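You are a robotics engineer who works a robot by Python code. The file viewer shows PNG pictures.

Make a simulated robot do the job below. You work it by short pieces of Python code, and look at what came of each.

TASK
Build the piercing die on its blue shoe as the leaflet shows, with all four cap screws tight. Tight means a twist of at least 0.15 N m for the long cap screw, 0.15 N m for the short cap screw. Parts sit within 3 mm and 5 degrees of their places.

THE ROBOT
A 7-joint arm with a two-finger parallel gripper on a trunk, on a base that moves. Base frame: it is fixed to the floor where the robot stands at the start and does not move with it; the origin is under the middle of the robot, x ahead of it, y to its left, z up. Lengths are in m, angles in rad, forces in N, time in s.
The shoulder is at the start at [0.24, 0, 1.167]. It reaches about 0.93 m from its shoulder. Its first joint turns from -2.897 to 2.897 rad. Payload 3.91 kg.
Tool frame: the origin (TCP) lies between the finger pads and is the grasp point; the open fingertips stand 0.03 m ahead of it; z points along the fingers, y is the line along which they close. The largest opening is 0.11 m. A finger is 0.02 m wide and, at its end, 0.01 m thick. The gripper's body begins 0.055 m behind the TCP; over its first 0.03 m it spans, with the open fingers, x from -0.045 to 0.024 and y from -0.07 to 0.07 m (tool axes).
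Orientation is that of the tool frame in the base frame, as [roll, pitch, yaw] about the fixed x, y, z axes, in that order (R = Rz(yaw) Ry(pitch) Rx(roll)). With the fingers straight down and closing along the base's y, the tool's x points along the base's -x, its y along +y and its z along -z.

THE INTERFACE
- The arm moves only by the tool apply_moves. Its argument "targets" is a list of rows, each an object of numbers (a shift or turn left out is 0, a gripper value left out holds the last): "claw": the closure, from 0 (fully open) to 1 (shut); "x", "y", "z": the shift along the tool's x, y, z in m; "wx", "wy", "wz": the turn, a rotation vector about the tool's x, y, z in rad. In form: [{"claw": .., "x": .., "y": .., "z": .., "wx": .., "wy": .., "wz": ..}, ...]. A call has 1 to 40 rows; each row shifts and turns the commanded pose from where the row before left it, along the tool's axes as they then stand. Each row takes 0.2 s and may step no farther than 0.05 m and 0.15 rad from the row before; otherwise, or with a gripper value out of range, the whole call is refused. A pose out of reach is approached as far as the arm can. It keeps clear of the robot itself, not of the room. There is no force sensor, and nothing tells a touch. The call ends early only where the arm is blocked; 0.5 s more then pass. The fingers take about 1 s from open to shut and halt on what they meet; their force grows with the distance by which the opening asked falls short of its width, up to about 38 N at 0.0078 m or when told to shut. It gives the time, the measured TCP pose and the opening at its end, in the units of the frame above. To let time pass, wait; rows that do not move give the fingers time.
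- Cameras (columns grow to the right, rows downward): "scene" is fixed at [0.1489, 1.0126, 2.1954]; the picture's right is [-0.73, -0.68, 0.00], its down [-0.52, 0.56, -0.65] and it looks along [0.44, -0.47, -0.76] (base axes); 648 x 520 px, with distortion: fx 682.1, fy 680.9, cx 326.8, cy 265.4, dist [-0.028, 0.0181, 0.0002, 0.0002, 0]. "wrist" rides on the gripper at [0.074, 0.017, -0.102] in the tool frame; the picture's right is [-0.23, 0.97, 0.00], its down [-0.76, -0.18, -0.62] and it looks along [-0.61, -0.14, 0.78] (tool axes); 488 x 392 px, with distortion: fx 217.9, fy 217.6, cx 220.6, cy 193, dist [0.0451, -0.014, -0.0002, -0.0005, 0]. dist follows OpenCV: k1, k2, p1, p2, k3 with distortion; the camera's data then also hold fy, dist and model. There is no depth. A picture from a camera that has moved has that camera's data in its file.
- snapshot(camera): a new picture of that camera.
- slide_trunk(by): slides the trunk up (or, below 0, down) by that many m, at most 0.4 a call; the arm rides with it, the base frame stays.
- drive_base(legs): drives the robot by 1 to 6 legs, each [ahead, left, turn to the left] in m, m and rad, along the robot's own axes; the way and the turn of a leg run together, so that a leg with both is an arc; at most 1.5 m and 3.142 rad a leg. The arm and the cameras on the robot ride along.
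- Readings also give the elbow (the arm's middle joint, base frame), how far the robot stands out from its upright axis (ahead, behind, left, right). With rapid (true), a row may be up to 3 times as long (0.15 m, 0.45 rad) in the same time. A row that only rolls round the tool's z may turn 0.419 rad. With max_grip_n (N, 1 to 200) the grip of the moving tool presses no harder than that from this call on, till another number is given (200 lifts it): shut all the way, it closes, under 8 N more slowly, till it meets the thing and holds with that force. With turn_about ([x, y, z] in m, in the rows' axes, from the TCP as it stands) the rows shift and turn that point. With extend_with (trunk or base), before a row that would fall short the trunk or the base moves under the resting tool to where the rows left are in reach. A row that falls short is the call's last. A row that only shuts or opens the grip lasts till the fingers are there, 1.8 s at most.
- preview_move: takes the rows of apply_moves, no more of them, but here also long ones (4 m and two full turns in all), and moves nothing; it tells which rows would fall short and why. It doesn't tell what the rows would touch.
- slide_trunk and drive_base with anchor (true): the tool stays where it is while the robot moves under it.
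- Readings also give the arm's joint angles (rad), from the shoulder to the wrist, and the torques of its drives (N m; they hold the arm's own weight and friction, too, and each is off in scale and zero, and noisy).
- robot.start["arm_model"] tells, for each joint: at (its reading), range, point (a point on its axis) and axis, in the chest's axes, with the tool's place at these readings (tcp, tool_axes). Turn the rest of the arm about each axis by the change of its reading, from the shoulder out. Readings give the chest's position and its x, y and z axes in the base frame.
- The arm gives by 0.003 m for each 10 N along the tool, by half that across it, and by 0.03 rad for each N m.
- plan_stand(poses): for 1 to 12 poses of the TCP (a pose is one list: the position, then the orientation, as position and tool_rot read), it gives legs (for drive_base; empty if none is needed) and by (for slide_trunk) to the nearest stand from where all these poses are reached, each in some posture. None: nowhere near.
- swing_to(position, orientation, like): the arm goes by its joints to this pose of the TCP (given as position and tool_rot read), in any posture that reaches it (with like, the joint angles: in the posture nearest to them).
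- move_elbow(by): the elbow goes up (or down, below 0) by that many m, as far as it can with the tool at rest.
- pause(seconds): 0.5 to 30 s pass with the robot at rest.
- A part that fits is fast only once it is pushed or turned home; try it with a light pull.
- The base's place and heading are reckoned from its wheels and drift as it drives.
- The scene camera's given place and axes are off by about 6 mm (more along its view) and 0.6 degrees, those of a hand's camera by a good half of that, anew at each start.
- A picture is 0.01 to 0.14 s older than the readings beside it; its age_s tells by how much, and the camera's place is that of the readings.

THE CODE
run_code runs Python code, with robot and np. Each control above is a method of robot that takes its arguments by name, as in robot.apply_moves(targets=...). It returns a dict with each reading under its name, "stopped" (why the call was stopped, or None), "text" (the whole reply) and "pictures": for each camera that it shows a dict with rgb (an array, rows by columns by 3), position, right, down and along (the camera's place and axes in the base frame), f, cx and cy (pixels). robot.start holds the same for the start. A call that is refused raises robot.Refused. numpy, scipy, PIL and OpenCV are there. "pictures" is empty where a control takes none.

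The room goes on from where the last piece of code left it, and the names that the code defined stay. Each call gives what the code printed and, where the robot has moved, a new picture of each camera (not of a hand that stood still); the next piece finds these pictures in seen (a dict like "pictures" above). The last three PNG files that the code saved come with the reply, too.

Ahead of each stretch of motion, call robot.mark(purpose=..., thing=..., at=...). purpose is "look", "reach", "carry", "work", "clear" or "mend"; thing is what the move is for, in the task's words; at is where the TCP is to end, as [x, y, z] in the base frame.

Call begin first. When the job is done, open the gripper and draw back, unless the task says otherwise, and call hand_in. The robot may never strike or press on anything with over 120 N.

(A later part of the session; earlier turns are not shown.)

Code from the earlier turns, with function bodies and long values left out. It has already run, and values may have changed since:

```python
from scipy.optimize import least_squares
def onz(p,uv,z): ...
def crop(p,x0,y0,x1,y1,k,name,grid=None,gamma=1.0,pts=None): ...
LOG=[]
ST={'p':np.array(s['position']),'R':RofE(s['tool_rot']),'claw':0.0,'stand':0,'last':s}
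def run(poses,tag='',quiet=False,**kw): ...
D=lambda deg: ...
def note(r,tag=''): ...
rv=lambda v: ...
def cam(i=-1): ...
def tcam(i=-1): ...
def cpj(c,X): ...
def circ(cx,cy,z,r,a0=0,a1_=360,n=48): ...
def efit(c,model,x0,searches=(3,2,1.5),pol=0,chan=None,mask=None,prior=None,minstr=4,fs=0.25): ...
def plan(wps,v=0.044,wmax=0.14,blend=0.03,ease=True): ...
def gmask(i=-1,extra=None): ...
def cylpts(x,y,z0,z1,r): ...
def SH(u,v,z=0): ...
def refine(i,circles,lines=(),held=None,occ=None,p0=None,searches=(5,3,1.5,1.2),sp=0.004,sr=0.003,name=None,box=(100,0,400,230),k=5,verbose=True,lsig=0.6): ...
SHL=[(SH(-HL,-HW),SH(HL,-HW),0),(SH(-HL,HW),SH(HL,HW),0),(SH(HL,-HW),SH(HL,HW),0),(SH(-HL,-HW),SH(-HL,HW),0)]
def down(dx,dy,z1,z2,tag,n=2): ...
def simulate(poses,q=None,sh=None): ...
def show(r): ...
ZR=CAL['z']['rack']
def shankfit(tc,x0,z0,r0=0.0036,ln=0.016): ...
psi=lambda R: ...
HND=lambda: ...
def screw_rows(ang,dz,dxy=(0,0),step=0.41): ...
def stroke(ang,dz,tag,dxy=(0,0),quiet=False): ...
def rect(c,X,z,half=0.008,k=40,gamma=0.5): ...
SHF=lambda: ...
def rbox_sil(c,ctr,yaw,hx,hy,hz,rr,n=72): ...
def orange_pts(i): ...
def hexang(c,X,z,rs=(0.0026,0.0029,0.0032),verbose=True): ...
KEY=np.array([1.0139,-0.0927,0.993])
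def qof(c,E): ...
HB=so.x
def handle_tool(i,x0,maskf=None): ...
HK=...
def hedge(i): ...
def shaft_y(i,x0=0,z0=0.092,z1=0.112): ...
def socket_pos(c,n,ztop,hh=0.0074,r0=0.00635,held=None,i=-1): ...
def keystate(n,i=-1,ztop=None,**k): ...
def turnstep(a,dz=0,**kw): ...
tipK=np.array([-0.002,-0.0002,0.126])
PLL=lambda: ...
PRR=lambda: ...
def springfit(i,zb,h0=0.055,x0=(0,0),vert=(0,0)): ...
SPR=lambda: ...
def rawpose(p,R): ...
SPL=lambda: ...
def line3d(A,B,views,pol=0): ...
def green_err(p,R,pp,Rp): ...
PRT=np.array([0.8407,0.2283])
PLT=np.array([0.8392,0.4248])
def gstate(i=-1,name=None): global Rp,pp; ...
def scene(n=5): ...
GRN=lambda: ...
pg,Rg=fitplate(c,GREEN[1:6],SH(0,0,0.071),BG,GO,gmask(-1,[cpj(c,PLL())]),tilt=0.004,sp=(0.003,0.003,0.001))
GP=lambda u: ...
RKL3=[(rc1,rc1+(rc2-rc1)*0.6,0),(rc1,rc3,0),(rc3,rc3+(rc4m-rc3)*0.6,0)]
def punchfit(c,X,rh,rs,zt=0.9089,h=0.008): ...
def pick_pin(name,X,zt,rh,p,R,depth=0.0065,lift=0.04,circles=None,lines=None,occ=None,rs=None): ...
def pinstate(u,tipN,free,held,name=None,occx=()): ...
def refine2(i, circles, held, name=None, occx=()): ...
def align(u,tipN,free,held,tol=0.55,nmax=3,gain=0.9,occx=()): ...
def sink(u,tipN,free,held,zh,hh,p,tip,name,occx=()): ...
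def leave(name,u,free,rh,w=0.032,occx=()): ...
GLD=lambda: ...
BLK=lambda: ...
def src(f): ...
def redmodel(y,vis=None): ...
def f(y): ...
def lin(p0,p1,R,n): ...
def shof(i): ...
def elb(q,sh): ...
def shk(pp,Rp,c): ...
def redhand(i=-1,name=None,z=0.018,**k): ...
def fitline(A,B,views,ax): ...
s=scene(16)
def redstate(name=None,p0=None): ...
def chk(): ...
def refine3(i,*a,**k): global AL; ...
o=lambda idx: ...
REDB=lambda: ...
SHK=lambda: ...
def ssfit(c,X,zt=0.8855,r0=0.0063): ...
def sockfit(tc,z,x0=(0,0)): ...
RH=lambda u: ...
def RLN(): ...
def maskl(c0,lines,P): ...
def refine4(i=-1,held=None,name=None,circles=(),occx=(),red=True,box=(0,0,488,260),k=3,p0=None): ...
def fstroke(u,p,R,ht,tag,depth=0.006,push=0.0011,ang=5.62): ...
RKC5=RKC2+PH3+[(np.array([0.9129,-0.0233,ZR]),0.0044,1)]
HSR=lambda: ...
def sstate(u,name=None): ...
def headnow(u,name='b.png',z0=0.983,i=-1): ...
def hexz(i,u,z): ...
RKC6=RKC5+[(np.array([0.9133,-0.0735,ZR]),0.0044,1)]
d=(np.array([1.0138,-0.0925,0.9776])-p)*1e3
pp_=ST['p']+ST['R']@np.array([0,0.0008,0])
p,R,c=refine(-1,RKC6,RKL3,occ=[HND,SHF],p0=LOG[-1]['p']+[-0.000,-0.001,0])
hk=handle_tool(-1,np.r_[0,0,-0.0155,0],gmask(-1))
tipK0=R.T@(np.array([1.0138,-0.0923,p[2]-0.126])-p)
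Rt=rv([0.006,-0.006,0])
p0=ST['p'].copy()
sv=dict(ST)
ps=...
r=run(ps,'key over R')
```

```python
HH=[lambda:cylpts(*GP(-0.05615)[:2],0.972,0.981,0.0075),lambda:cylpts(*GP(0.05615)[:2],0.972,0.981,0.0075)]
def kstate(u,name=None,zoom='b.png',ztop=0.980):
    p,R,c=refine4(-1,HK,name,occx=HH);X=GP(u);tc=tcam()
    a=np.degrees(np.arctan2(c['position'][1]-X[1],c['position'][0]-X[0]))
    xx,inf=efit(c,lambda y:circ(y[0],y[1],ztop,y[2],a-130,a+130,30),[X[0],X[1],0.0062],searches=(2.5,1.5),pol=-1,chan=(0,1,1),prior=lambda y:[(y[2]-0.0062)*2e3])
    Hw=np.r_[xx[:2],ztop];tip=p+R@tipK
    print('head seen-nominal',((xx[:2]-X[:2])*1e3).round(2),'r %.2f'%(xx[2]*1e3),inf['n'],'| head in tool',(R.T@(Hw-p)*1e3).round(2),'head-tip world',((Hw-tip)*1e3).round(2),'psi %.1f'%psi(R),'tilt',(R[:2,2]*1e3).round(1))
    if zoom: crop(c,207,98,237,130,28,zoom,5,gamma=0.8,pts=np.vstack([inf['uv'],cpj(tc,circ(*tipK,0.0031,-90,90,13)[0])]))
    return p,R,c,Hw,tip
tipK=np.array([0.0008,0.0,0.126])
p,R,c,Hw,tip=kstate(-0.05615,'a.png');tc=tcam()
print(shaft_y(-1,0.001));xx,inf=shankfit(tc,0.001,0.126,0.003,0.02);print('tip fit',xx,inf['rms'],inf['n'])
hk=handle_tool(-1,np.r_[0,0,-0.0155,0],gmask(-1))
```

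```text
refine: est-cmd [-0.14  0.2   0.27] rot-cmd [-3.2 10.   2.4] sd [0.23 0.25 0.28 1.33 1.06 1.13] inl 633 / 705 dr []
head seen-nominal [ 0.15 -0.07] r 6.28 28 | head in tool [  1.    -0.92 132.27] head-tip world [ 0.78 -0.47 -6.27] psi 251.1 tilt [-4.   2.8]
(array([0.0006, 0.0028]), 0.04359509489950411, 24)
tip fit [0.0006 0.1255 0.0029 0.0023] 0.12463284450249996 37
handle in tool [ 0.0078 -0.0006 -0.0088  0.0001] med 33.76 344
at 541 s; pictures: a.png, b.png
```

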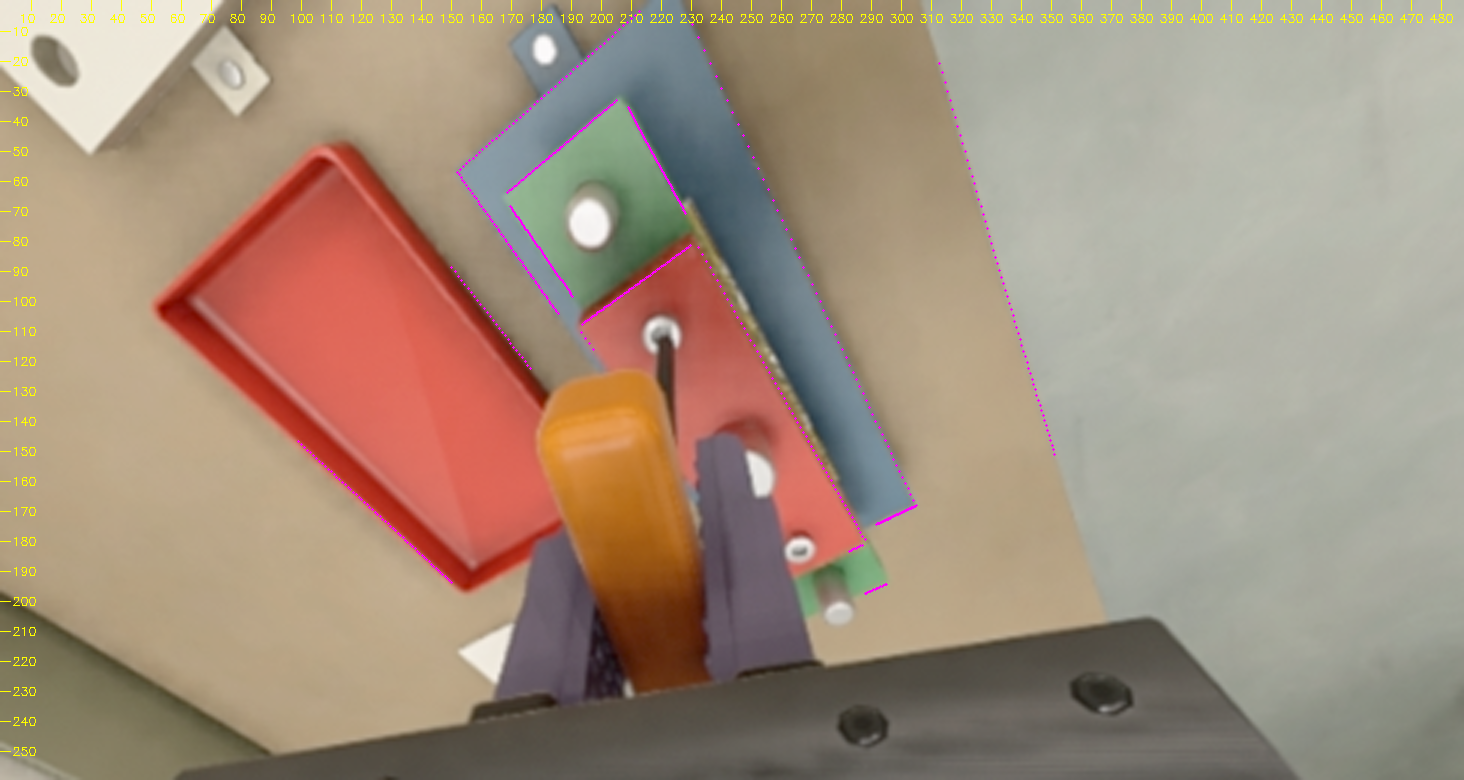

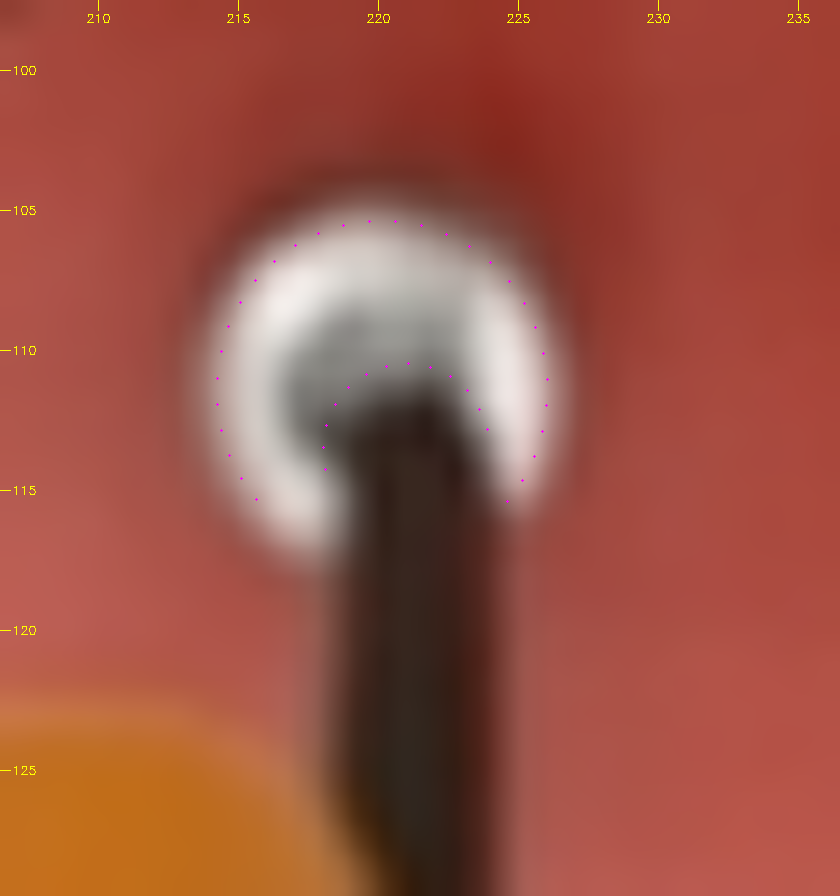

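```python
tipK=np.array([0.0008,0.0005,0.126])
d=(Hw-(p+R@tipK))*1e3;print(d)
r=down(d[0]*0.9,d[1]*0.9,0,4,'key near R',n=1) if False else run([(ST['p']+np.array([d[0]*0.9,d[1]*0.9,-4])*1e-3,ST['R'],None)],'key near R')
p,R,c,Hw,tip=kstate(-0.05615);print(shaft_y(-1,0.001))
```

```text
[ 1.2499 -0.6335 -6.2764]
t 541.7 pos [0.8431 0.2731 1.1093] err [0.7 2.5 1.3] rot [-3.6  6.8  4.7] w 0.0171 stop None view 292
   q [-1.634, 1.899, 1.283, 2.229, -2.002, -1.588, -1.885] tq [-1.24, 7.23, -5.02, -4.08, 0.14, -0.12, 0.22] elbow z 1.2933
refine: est-cmd [0.11 0.76 1.2 ] rot-cmd [-3.7 11.4  2.5] sd [0.23 0.24 0.27 1.32 1.07 1.11] inl 629 / 706 dr []
head seen-nominal [ 0.15 -0.13] r 6.31 30 | head in tool [  1.37   0.22 129.2 ] head-tip world [ 0.06 -0.62 -3.2 ] psi 251.1 tilt [-5.4  2.3]
(array([0.0006, 0.0028]), 0.04607442018435406, 24)
at 542 s; pictures: scene, wrist, b.png
```

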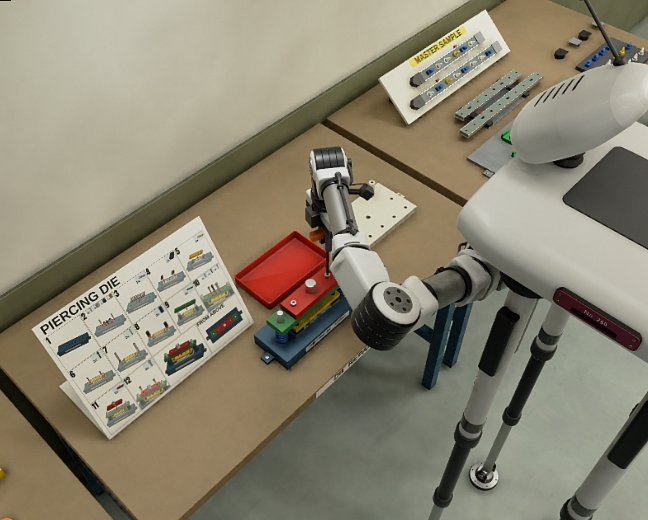

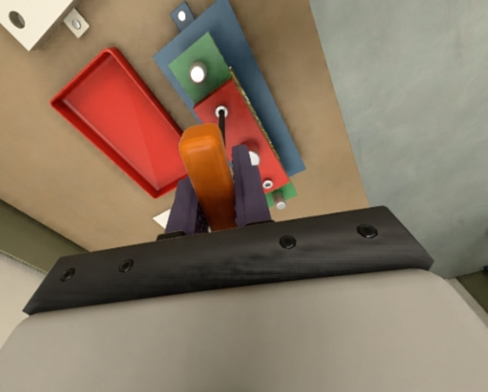

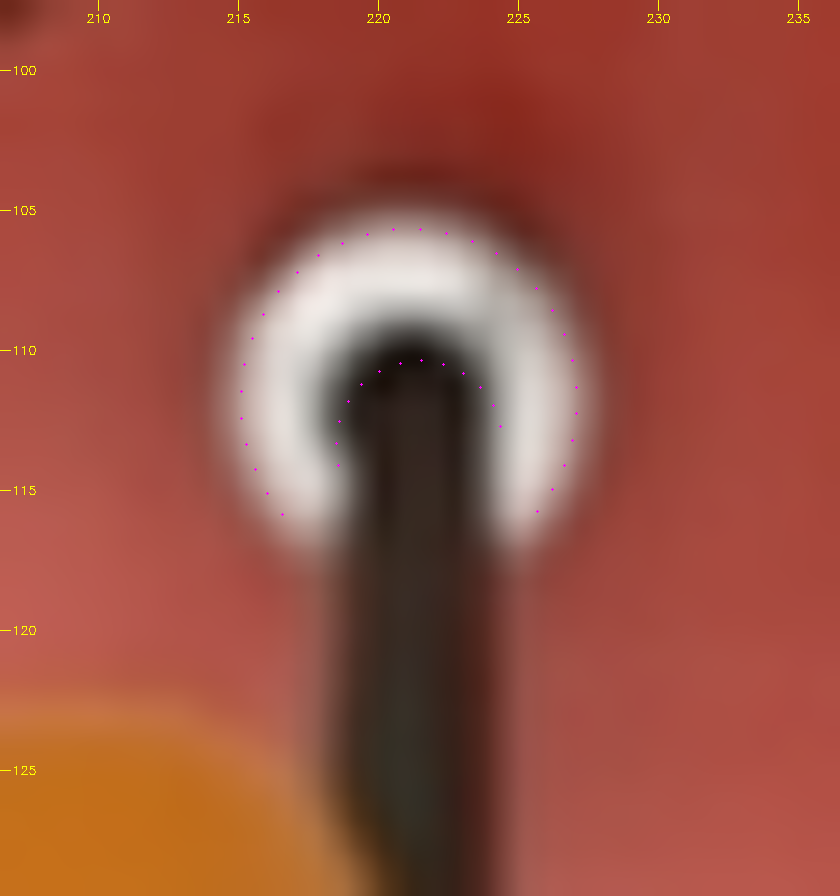

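```python
e0=(p-ST['p'])[2]
r=down(0.1,-0.6,1,7.4,'key in R',n=2)
p,R,c,Hw,tip=kstate(-0.05615);print('rise',((p-ST['p'])[2]-e0)*1e3)
```

```text
t 542.8 pos [0.8437 0.2727 1.1021] err [1.3 2.6 1.5] rot [-0.1 10.9  2.7] w 0.0171 stop None view 293
   q [-1.627, 1.892, 1.302, 2.234, -1.986, -1.581, -1.892] tq [1.55, 7.9, -4.76, -4.05, 0.17, 0.24, 0.16] elbow z 1.2901
refine: est-cmd [1.05 0.92 0.78] rot-cmd [-2.  16.1  1.6] sd [0.22 0.22 0.26 1.28 1.06 1.11] inl 624 / 705 dr []
head seen-nominal [ 0.38 -0.14] r 6.32 30 | head in tool [  1.23   0.57 121.39] head-tip world [-0.16 -0.4   4.61] psi 251.1 tilt [-10.1   4. ]
rise -0.41675109381067443
at 543 s; pictures: scene, wrist, b.png
```

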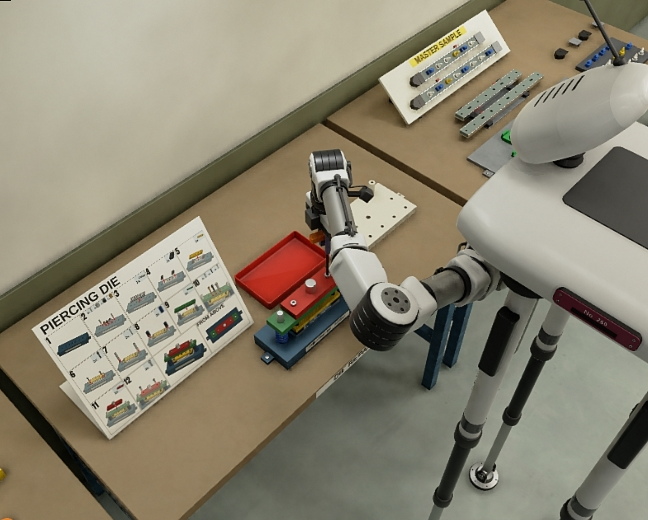

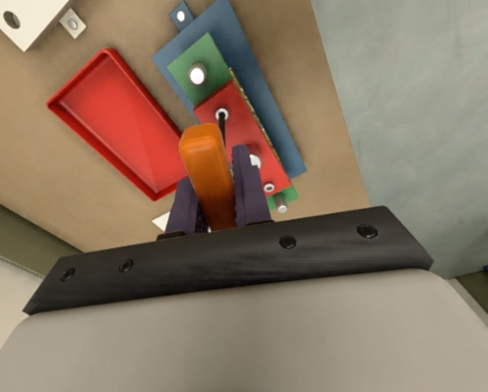

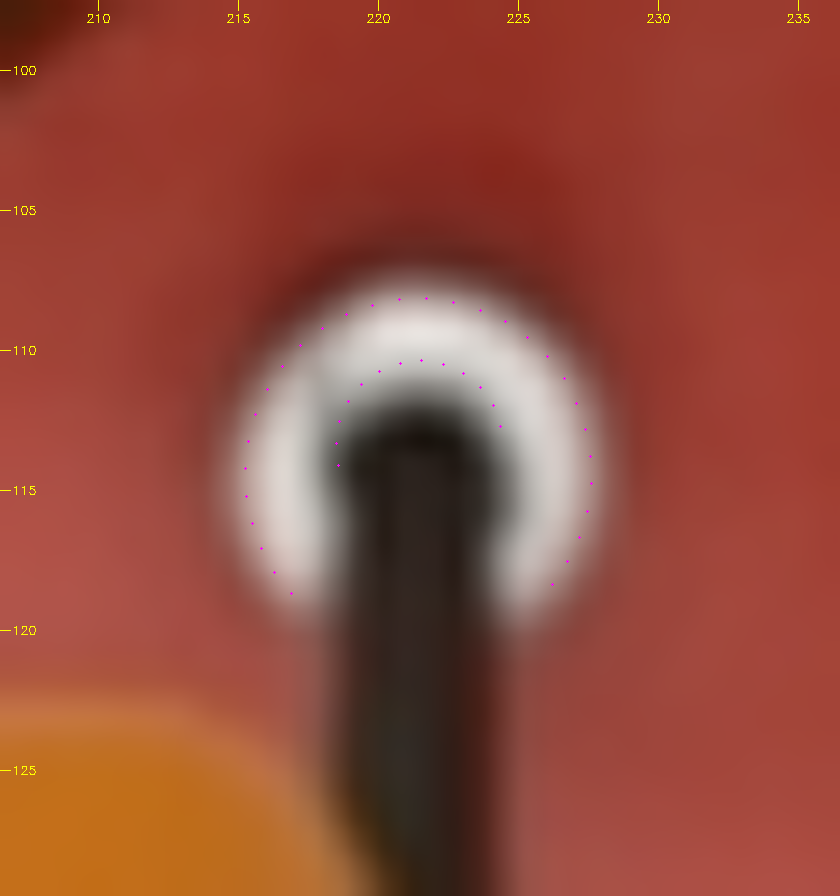

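```python
robot.mark(purpose="work",thing="short cap screw",at=[0.841,0.271,1.101])
def tighten(nmax=13,lim=0.5):
    r,lag=turnstep(0.14,-0.0014,max_grip_n=20)
    for k in range(nmax):
        if r['joint torques'][6]>=lim or r['joint angles'][6]>2.55 or r['stopped']: break
        r,lag=turnstep(0.33)
    return r
r=tighten();note(r,'key turn R');show(r)
p,R,c,Hw,tip=kstate(-0.05615,ztop=0.9797)
```

```text
j7 -1.761 tq 0.21 w 0.0174 lag 2.7 mrad dz 2.2 None
j7 -1.471 tq 0.71 w 0.0182 lag 20.7 mrad dz 2.2 None
t 544.3 pos [0.843  0.2725 1.1014] err [0.6 2.5 2.2] rot [-4.2  4.9 20.7] w 0.0182 stop None view 294
   q [-1.606, 1.813, 1.276, 2.239, -1.943, -1.646, -1.471] tq [2.49, 7.11, -4.56, -2.86, -0.1, 0.15, 0.71] elbow z 1.2673
refine: est-cmd [-0.64  1.12  1.45] rot-cmd [-2.1  5.9 23. ] sd [0.26 0.26 0.29 1.39 1.33 1.02] inl 499 / 591 dr []
head seen-nominal [0.16 0.03] r 6.41 30 | head in tool [  1.21  -0.2  120.95] head-tip world [ 0.21 -0.81  5.05] psi 225.4 tilt [-0.   3.9]
at 544 s; pictures: scene, wrist, b.png
```

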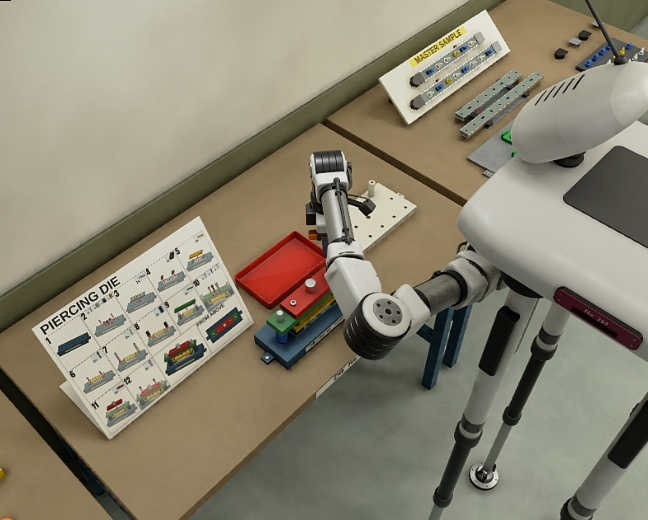

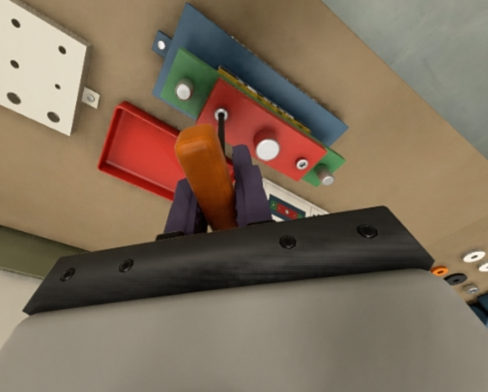

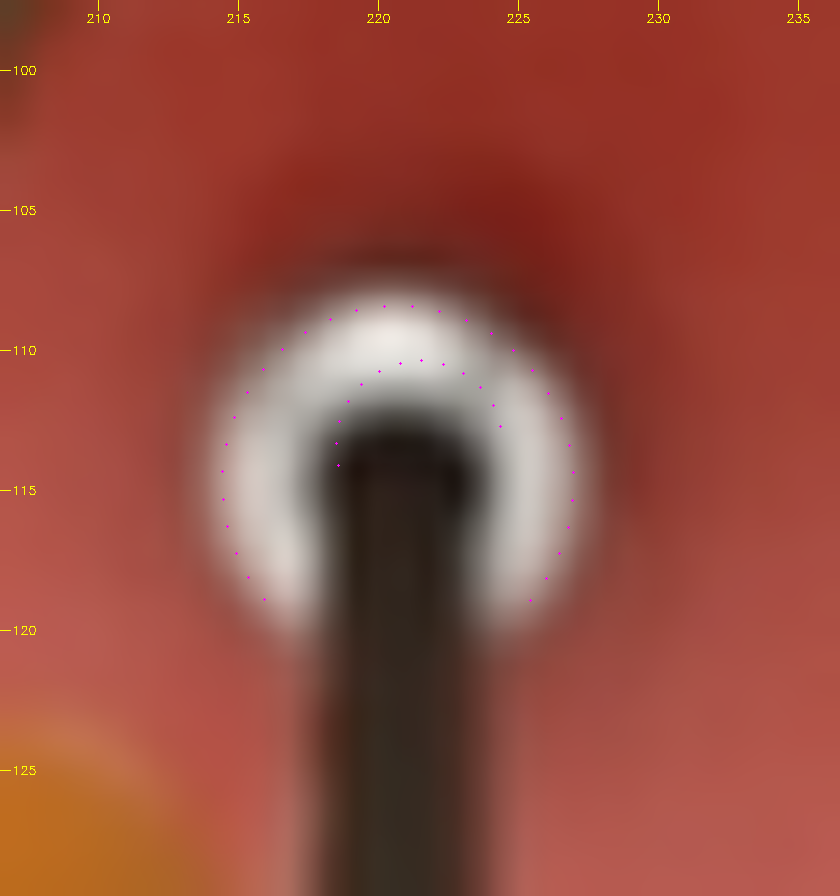

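```python
for i in (291,292,293,294):
    H=hexz(i,0.05615,0.980);print(i,round(np.degrees(np.angle(H))/6%60,1),round(abs(H)*100,1))
r,lag=turnstep(-0.07,0.0008)
robot.mark(purpose="carry",thing="hex key",at=[0.839,0.383,1.102])
Rt=rv([0.006,-0.008,0]);p0=ST['p'].copy()
ps=[(p0+[0,0,0.004],ST['R'],None),(p0+[0,0,0.012],ST['R'],None)]
sv=dict(ST);ST['p']=ps[-1][0].copy()
ps+=plan([(p0+[0,0.012,0.04],Rt@D(222),None),(np.array([0.8397,0.368,1.14]),Rt@D(206),None),(np.array([0.8395,0.3825,1.122]),Rt@D(202),None),(np.array([0.8395,0.3825,1.1105]),Rt@D(202),None)],v=0.035,blend=0.012)
ST['p']=sv['p'];print(len(ps),[ (x[0].round(3).tolist()) for x in ps])
r=run(ps,'key over L',max_grip_n=200)
p,R,c,Hw,tip=kstate(0.05615,'a.png');tc=tcam()
print(shaft_y(-1,0.001));xx,inf=shankfit(tc,0.001,0.126,0.003,0.02);print('tip fit',xx,inf['rms'],inf['n']);print(hedge(-1),hedge(292))
```

```text
291 0.2 1.2
292 39.4 1.1
293 43.4 2.4
294 40.8 3.3
j7 -1.518 tq 0.22 w 0.0175 lag 6.7 mrad dz 1.4 None
8 [[0.842, 0.27, 1.104], [0.842, 0.27, 1.112], [0.842, 0.276, 1.127], [0.842, 0.3, 1.14], [0.841, 0.329, 1.14], [0.84, 0.358, 1.14], [0.84, 0.381, 1.123], [0.84, 0.382, 1.11]]
t 547.4 pos [0.8424 0.3845 1.1098] err [ 2.9  2.  -0.7] rot [-1.4  8.8  1.9] w 0.0 stop None view 295
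   q [-1.735, 1.758, 1.283, 2.047, -1.868, -1.735, -0.747] tq [0.19, 9.29, -5.24, -2.73, 0.12, -0.18, 0.2] elbow z 1.2464
refine: est-cmd [ 4.16 10.01 -5.84] rot-cmd [-39.5  15.9 -14.5] sd [0.37 0.49 0.37 2.17 2.15 1.21] inl 208 / 614 dr []
head seen-nominal [ 0.99 -1.28] r 6.17 7 | head in tool [  4.5   -5.46 124.98] head-tip world [-1.29 -6.86  1.26] psi 201.2 tilt [ -8.1 -33.5]
(array([0.0005, 0.0026]), 0.2404329396335148, 5)
tip fit [0.0003 0.1162 0.0024 0.0018] 0.2300535995868349 15
[np.float64(nan), np.float64(0.5), np.float64(nan)] [np.float64(2.14), np.float64(2.71), np.float64(0.14)]
at 548 s; pictures: scene, wrist, a.png, b.png
```

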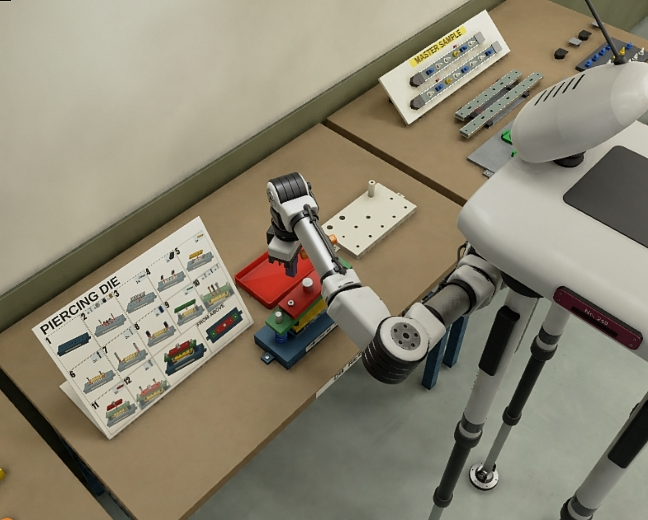

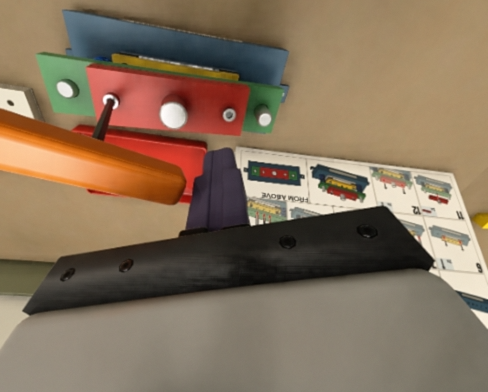

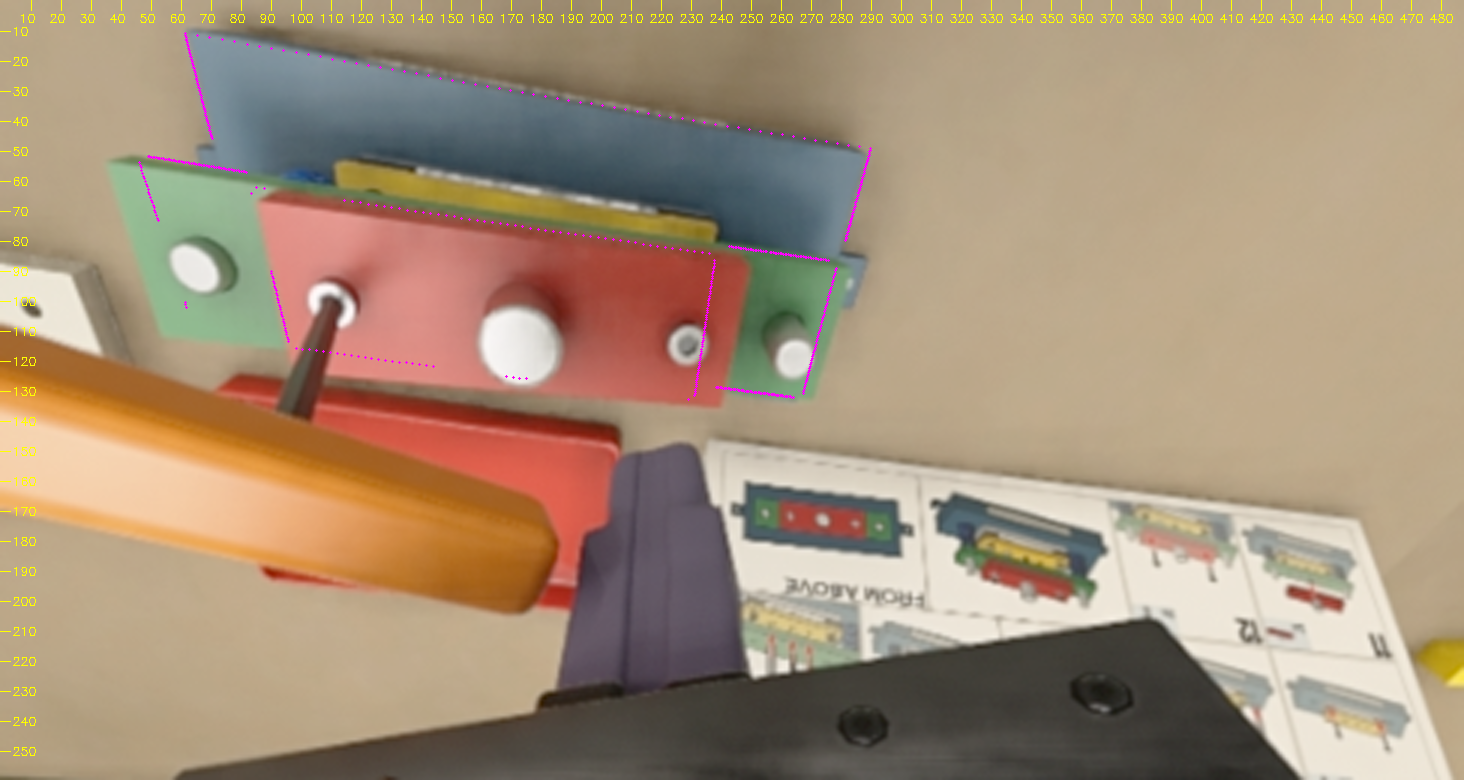

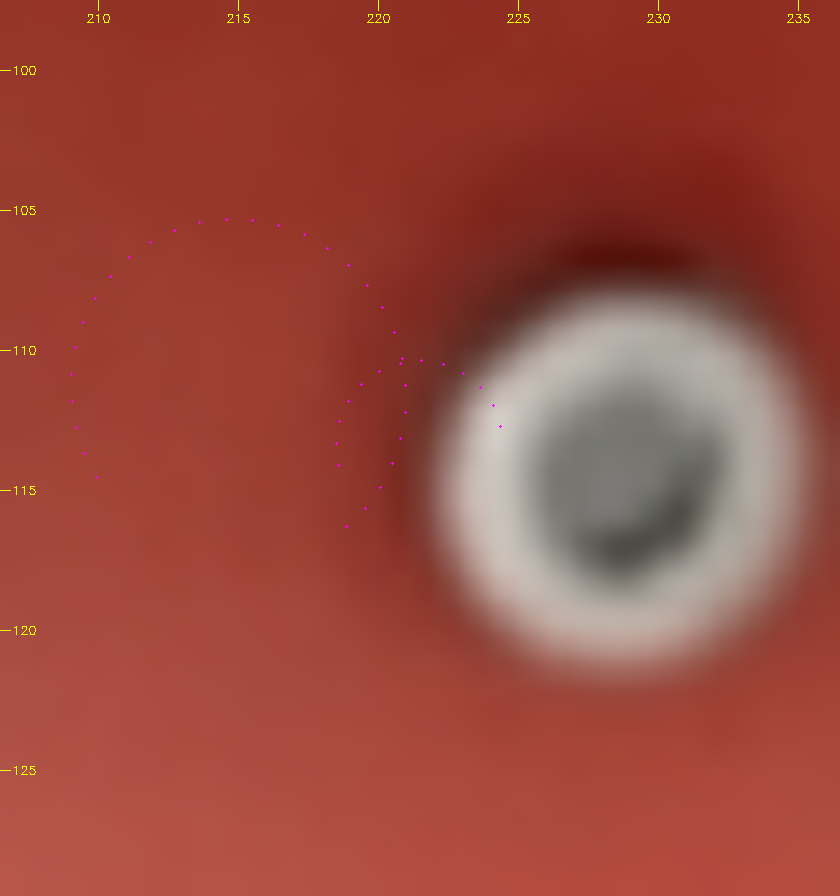

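```python
i_m=len(LOG)-1
r0=robot.snapshot(camera='wrist');print(r0['clock'],r0['gripper_width'],np.abs(r0['pictures']['wrist']['rgb'].astype(float)-LOG[-1]['pic']['rgb']).mean())
s=scene(10);crop(s,250,200,380,370,8,'a.png',10,gamma=0.7)
c=cam(-1);crop(c,0,0,300,220,5,'b.png',10,gamma=0.8)
```

```text
Traceback (most recent call last):
  File "code265", line 2, in <module>
    r0=robot.snapshot(camera='wrist');print(r0['clock'],r0['gripper_width'],np.abs(r0['pictures']['wrist']['rgb'].astype(float)-LOG[-1]['pic']['rgb']).mean())
                                            ~~^^^^^^^^^
KeyError: 'clock'
at 548 s; pictures: none, as the robot has not moved
```

```python
print(np.abs(r0['pictures']['wrist']['rgb'].astype(float)-LOG[-1]['pic']['rgb']).mean())
s=scene(10);crop(s,250,200,380,370,8,'a.png',10,gamma=0.7)
c=cam(-1);crop(c,0,0,300,220,5,'b.png',10,gamma=0.8)
```

```text
1.0189078705252592
at 548 s; pictures: a.png, b.png
```

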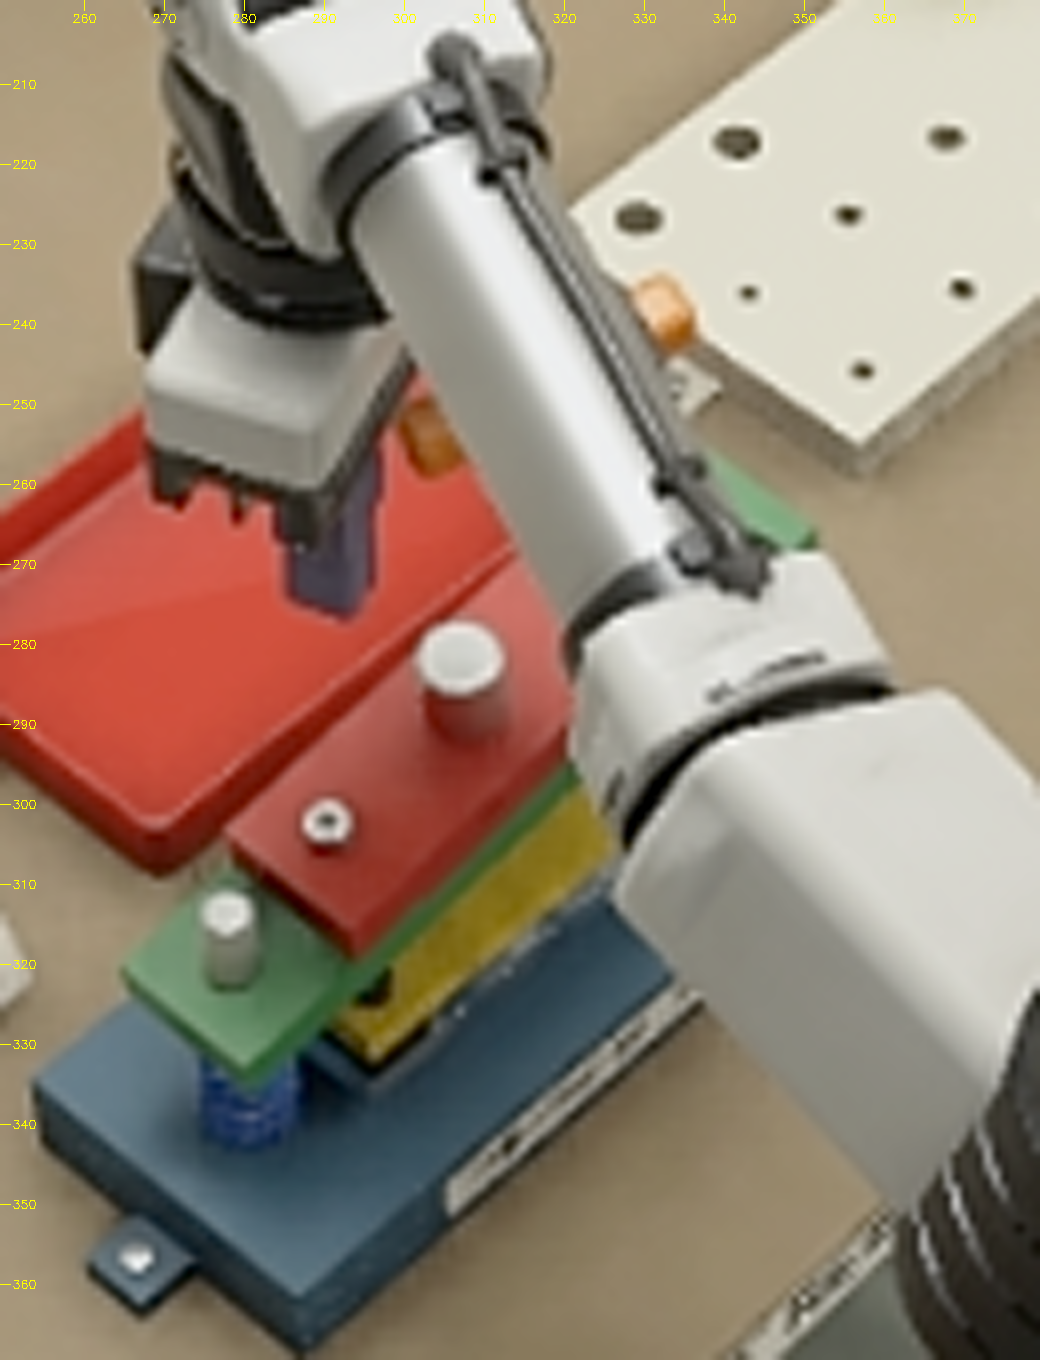

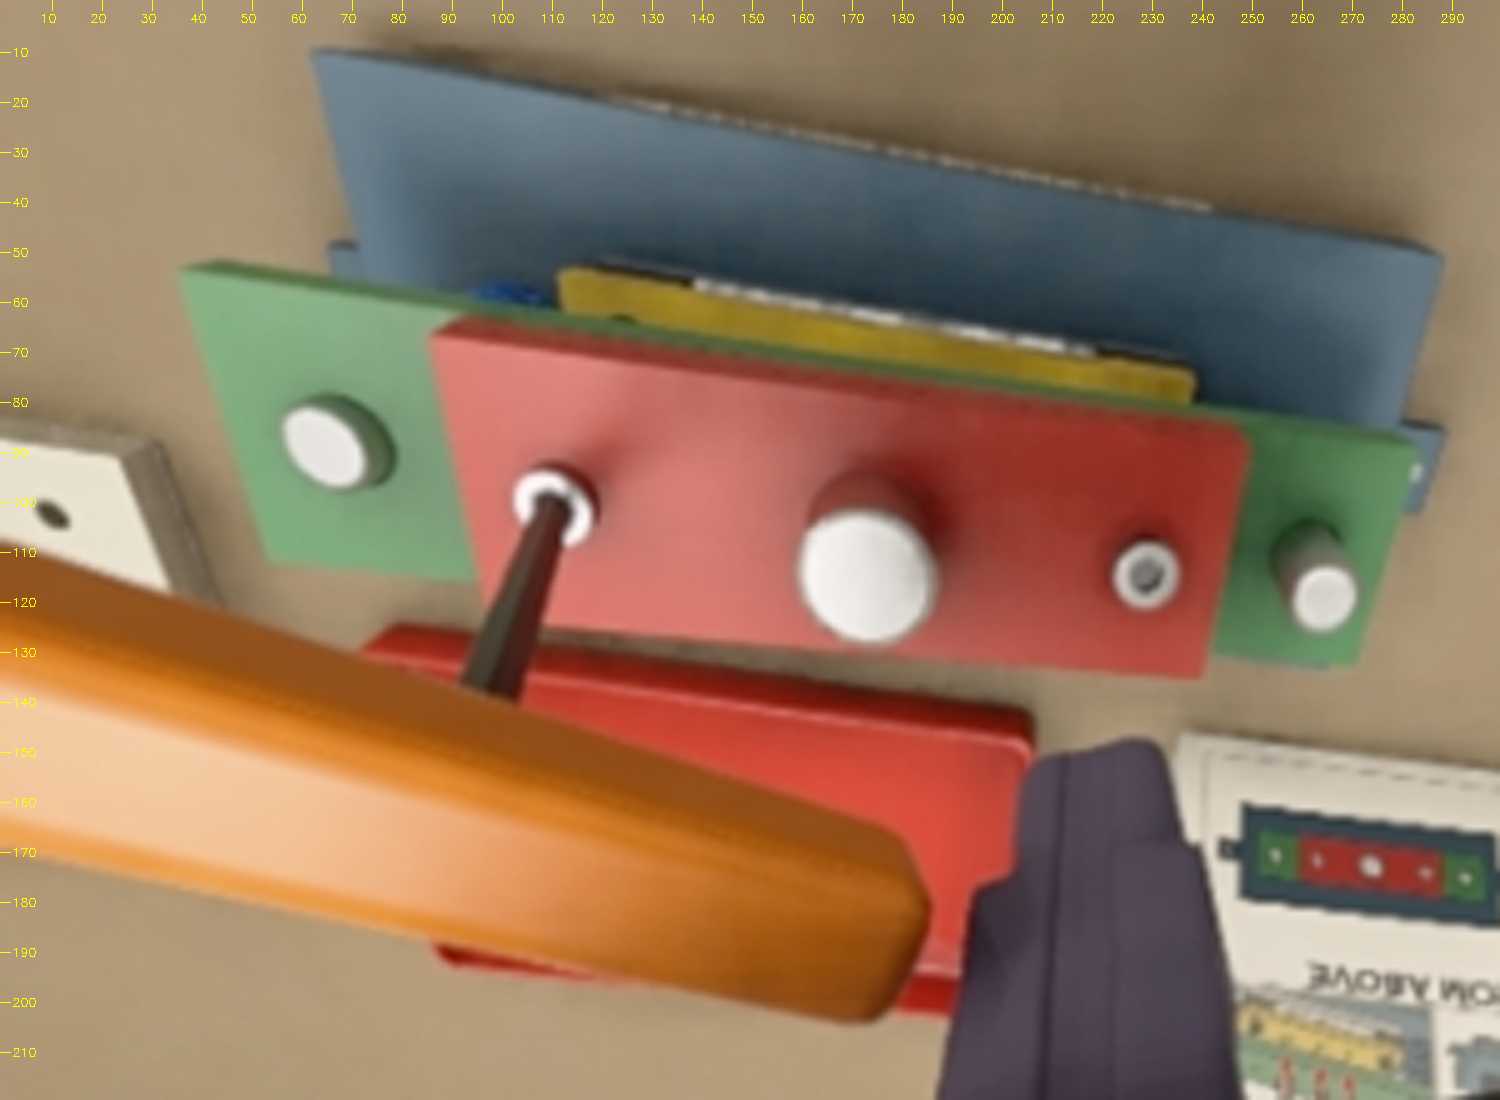

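```python
print(LOG[-1]['p'],psi(LOG[-1]['R']))
p,R,c=refine(-1,[],[(SH(0.13,0.0548,0) if False else SHL[0][0],SHL[0][1],0),(SHL[2][0],SHL[2][0]*0.55+SHL[2][1]*0.45,0),(SHL[3][0],SHL[3][0]*0.55+SHL[3][1]*0.45,0),(np.array([0.9873,0.4255,0.8515]),np.array([1.0,0.4256,0.8515]),0)][:3],occ=[],p0=LOG[-1]['p']+[-0.001,-0.001,0],sp=0.0015,sr=0.003,name='a.png',box=(0,0,300,220),k=5)
print(p)
obs_r=[((1,-1,0),(85.3,67.2)),((-1,-1,0),(249.2,88.2)),((-1,1,0),(240,135))]   # red top corners: u (+ = right end), v (+ = back), level
obs_g=[((1,-1),(35.3,54)),((1,1),(53.3,111.8)),((-1,-1),(282,88.7)),((-1,1),(271.2,132.3))]
ssc=s
def model(y):
    Rm=rv(y[3:6])@Rg;P=pg+y[:3];return P,Rm
def f(y):
    P,Rm=model(y);r=[]
    for (a,b,_),uv in obs_r: r+=list(cpj(c,[P+Rm@np.array([a*0.0741,b*0.0251,0.0177])])[0]-uv)
    for (a,b),uv in obs_g: r+=list(cpj(c,[P+Rm@np.array([a*0.1185,b*0.0251,0])])[0]-uv)
    for u,uv in ((0.05615,(110.3,101.2)),(-0.05615,(228.7,114.5))): r+=list(cpj(c,[P+Rm@np.array([u,0,0.0257])])[0]-uv)
    r+=list(cpj(c,[P+Rm@np.array([0,0,0.0177+0.0274])])[0]-(173,115))
    return np.array(r)
so=least_squares(f,np.zeros(6),x_scale=1e-3);print('shift',so.x[:3]*1e3,'rot mrad',so.x[3:]*1e3,so.fun.round(1))
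P,Rm=model(so.x);print('green at R pillar',P+Rm@[0.09827,0,0],'at L pillar',P+Rm@[-0.09827,0,0])
print('pillar tops pred',cpj(c,[np.r_[PRT,0.9816],np.r_[PLT,0.9816]]),'seen',(64.3,89),(264.3,119.3))
for uv,X in (((64.3,89),PRT),((264.3,119.3),PLT)):
    print([ (z_,((onz(c,uv,z_)[:2]-X)*1e3).round(1)) for z_ in (0.9816,0.985,0.99,0.995)])
```

```text
[0.8424 0.3845 1.1098] 202.1080241165303
refine: est-cmd [ 1.54  0.46 -0.4 ] rot-cmd [-2.1  9.   0.4] sd [0.63 0.73 0.45 2.6  2.72 1.68] inl 144 / 180 dr []
[0.841  0.383  1.1101]
shift [-0.1062  5.269  13.6302] rot mrad [-143.1088  -28.2501   -8.5429] [-0.  -1.4 -0.3 -0.2 -0.8  0.4 -0.3  0.3  0.4  0.7  1.1  0.1 -0.9  0.   0.6  0.4  0.1 -0.3 -0.   0.2]
green at R pillar [0.8403 0.2347 0.982 ] at L pillar [0.8398 0.4293 0.954 ]
pillar tops pred [[ 62.635   87.5933]
 [259.7973 117.6343]] seen (64.3, 89) (264.3, 119.3)
[(0.9816, array([1.1, 1.2])), (0.985, array([-0.1,  3.3])), (0.99, array([-1.8,  6.3])), (0.995, array([-3.4,  9.4]))]
[(0.9816, array([1. , 5.2])), (0.985, array([-0.1,  4.4])), (0.99, array([-1.7,  3.1])), (0.995, array([-3.4,  1.8]))]
at 548 s; pictures: a.png
```

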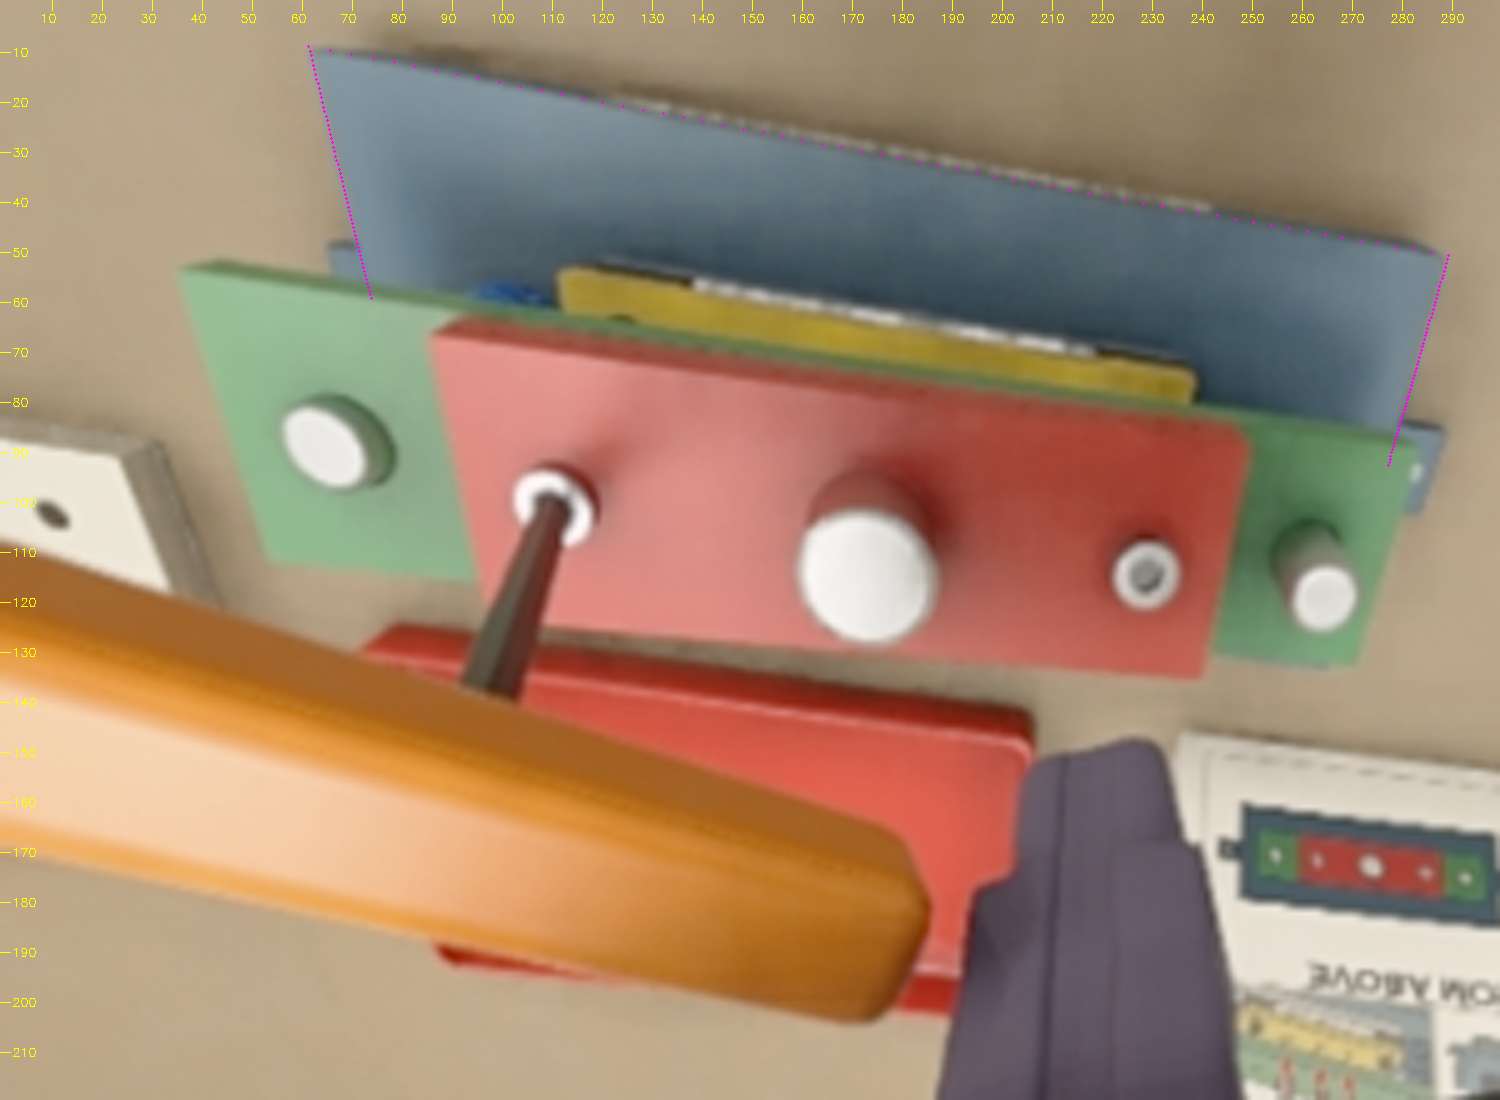

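```python
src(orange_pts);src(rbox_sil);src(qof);print(HB,HK[0].min(0),HK[0].max(0))
PM,RM=P.copy(),Rm.copy()
print(onz(s,(303,255),1.14),onz(s,(332,238.5),1.14))
crop(s,290,225,345,270,20,'a.png',5)
```

```text
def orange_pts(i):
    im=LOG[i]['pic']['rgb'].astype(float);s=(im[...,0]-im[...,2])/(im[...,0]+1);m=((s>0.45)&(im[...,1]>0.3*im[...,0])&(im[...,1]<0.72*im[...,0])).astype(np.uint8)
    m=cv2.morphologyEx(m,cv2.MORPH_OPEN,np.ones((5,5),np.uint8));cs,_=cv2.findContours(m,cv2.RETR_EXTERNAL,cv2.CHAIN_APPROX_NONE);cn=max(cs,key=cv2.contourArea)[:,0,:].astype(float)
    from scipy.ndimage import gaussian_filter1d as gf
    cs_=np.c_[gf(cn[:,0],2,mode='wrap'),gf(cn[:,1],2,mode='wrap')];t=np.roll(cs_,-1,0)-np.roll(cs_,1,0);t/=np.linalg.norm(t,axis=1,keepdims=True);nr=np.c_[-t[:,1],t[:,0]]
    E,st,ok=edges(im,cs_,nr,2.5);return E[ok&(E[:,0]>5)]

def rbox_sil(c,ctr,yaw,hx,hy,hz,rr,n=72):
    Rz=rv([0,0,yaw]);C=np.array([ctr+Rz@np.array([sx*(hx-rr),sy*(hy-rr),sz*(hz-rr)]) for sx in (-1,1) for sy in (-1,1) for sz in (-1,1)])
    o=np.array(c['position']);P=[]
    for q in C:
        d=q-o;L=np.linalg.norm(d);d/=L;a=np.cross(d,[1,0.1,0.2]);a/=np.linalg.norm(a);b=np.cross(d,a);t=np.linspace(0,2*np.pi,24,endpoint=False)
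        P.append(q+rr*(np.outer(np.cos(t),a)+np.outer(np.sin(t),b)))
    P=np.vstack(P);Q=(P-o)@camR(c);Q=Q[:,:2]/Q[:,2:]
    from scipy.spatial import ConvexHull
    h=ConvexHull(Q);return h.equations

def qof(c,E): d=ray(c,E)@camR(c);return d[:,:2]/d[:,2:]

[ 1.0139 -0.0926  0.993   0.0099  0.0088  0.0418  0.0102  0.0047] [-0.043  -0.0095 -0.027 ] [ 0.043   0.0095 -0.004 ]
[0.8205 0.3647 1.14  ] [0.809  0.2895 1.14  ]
at 548 s; pictures: a.png
```

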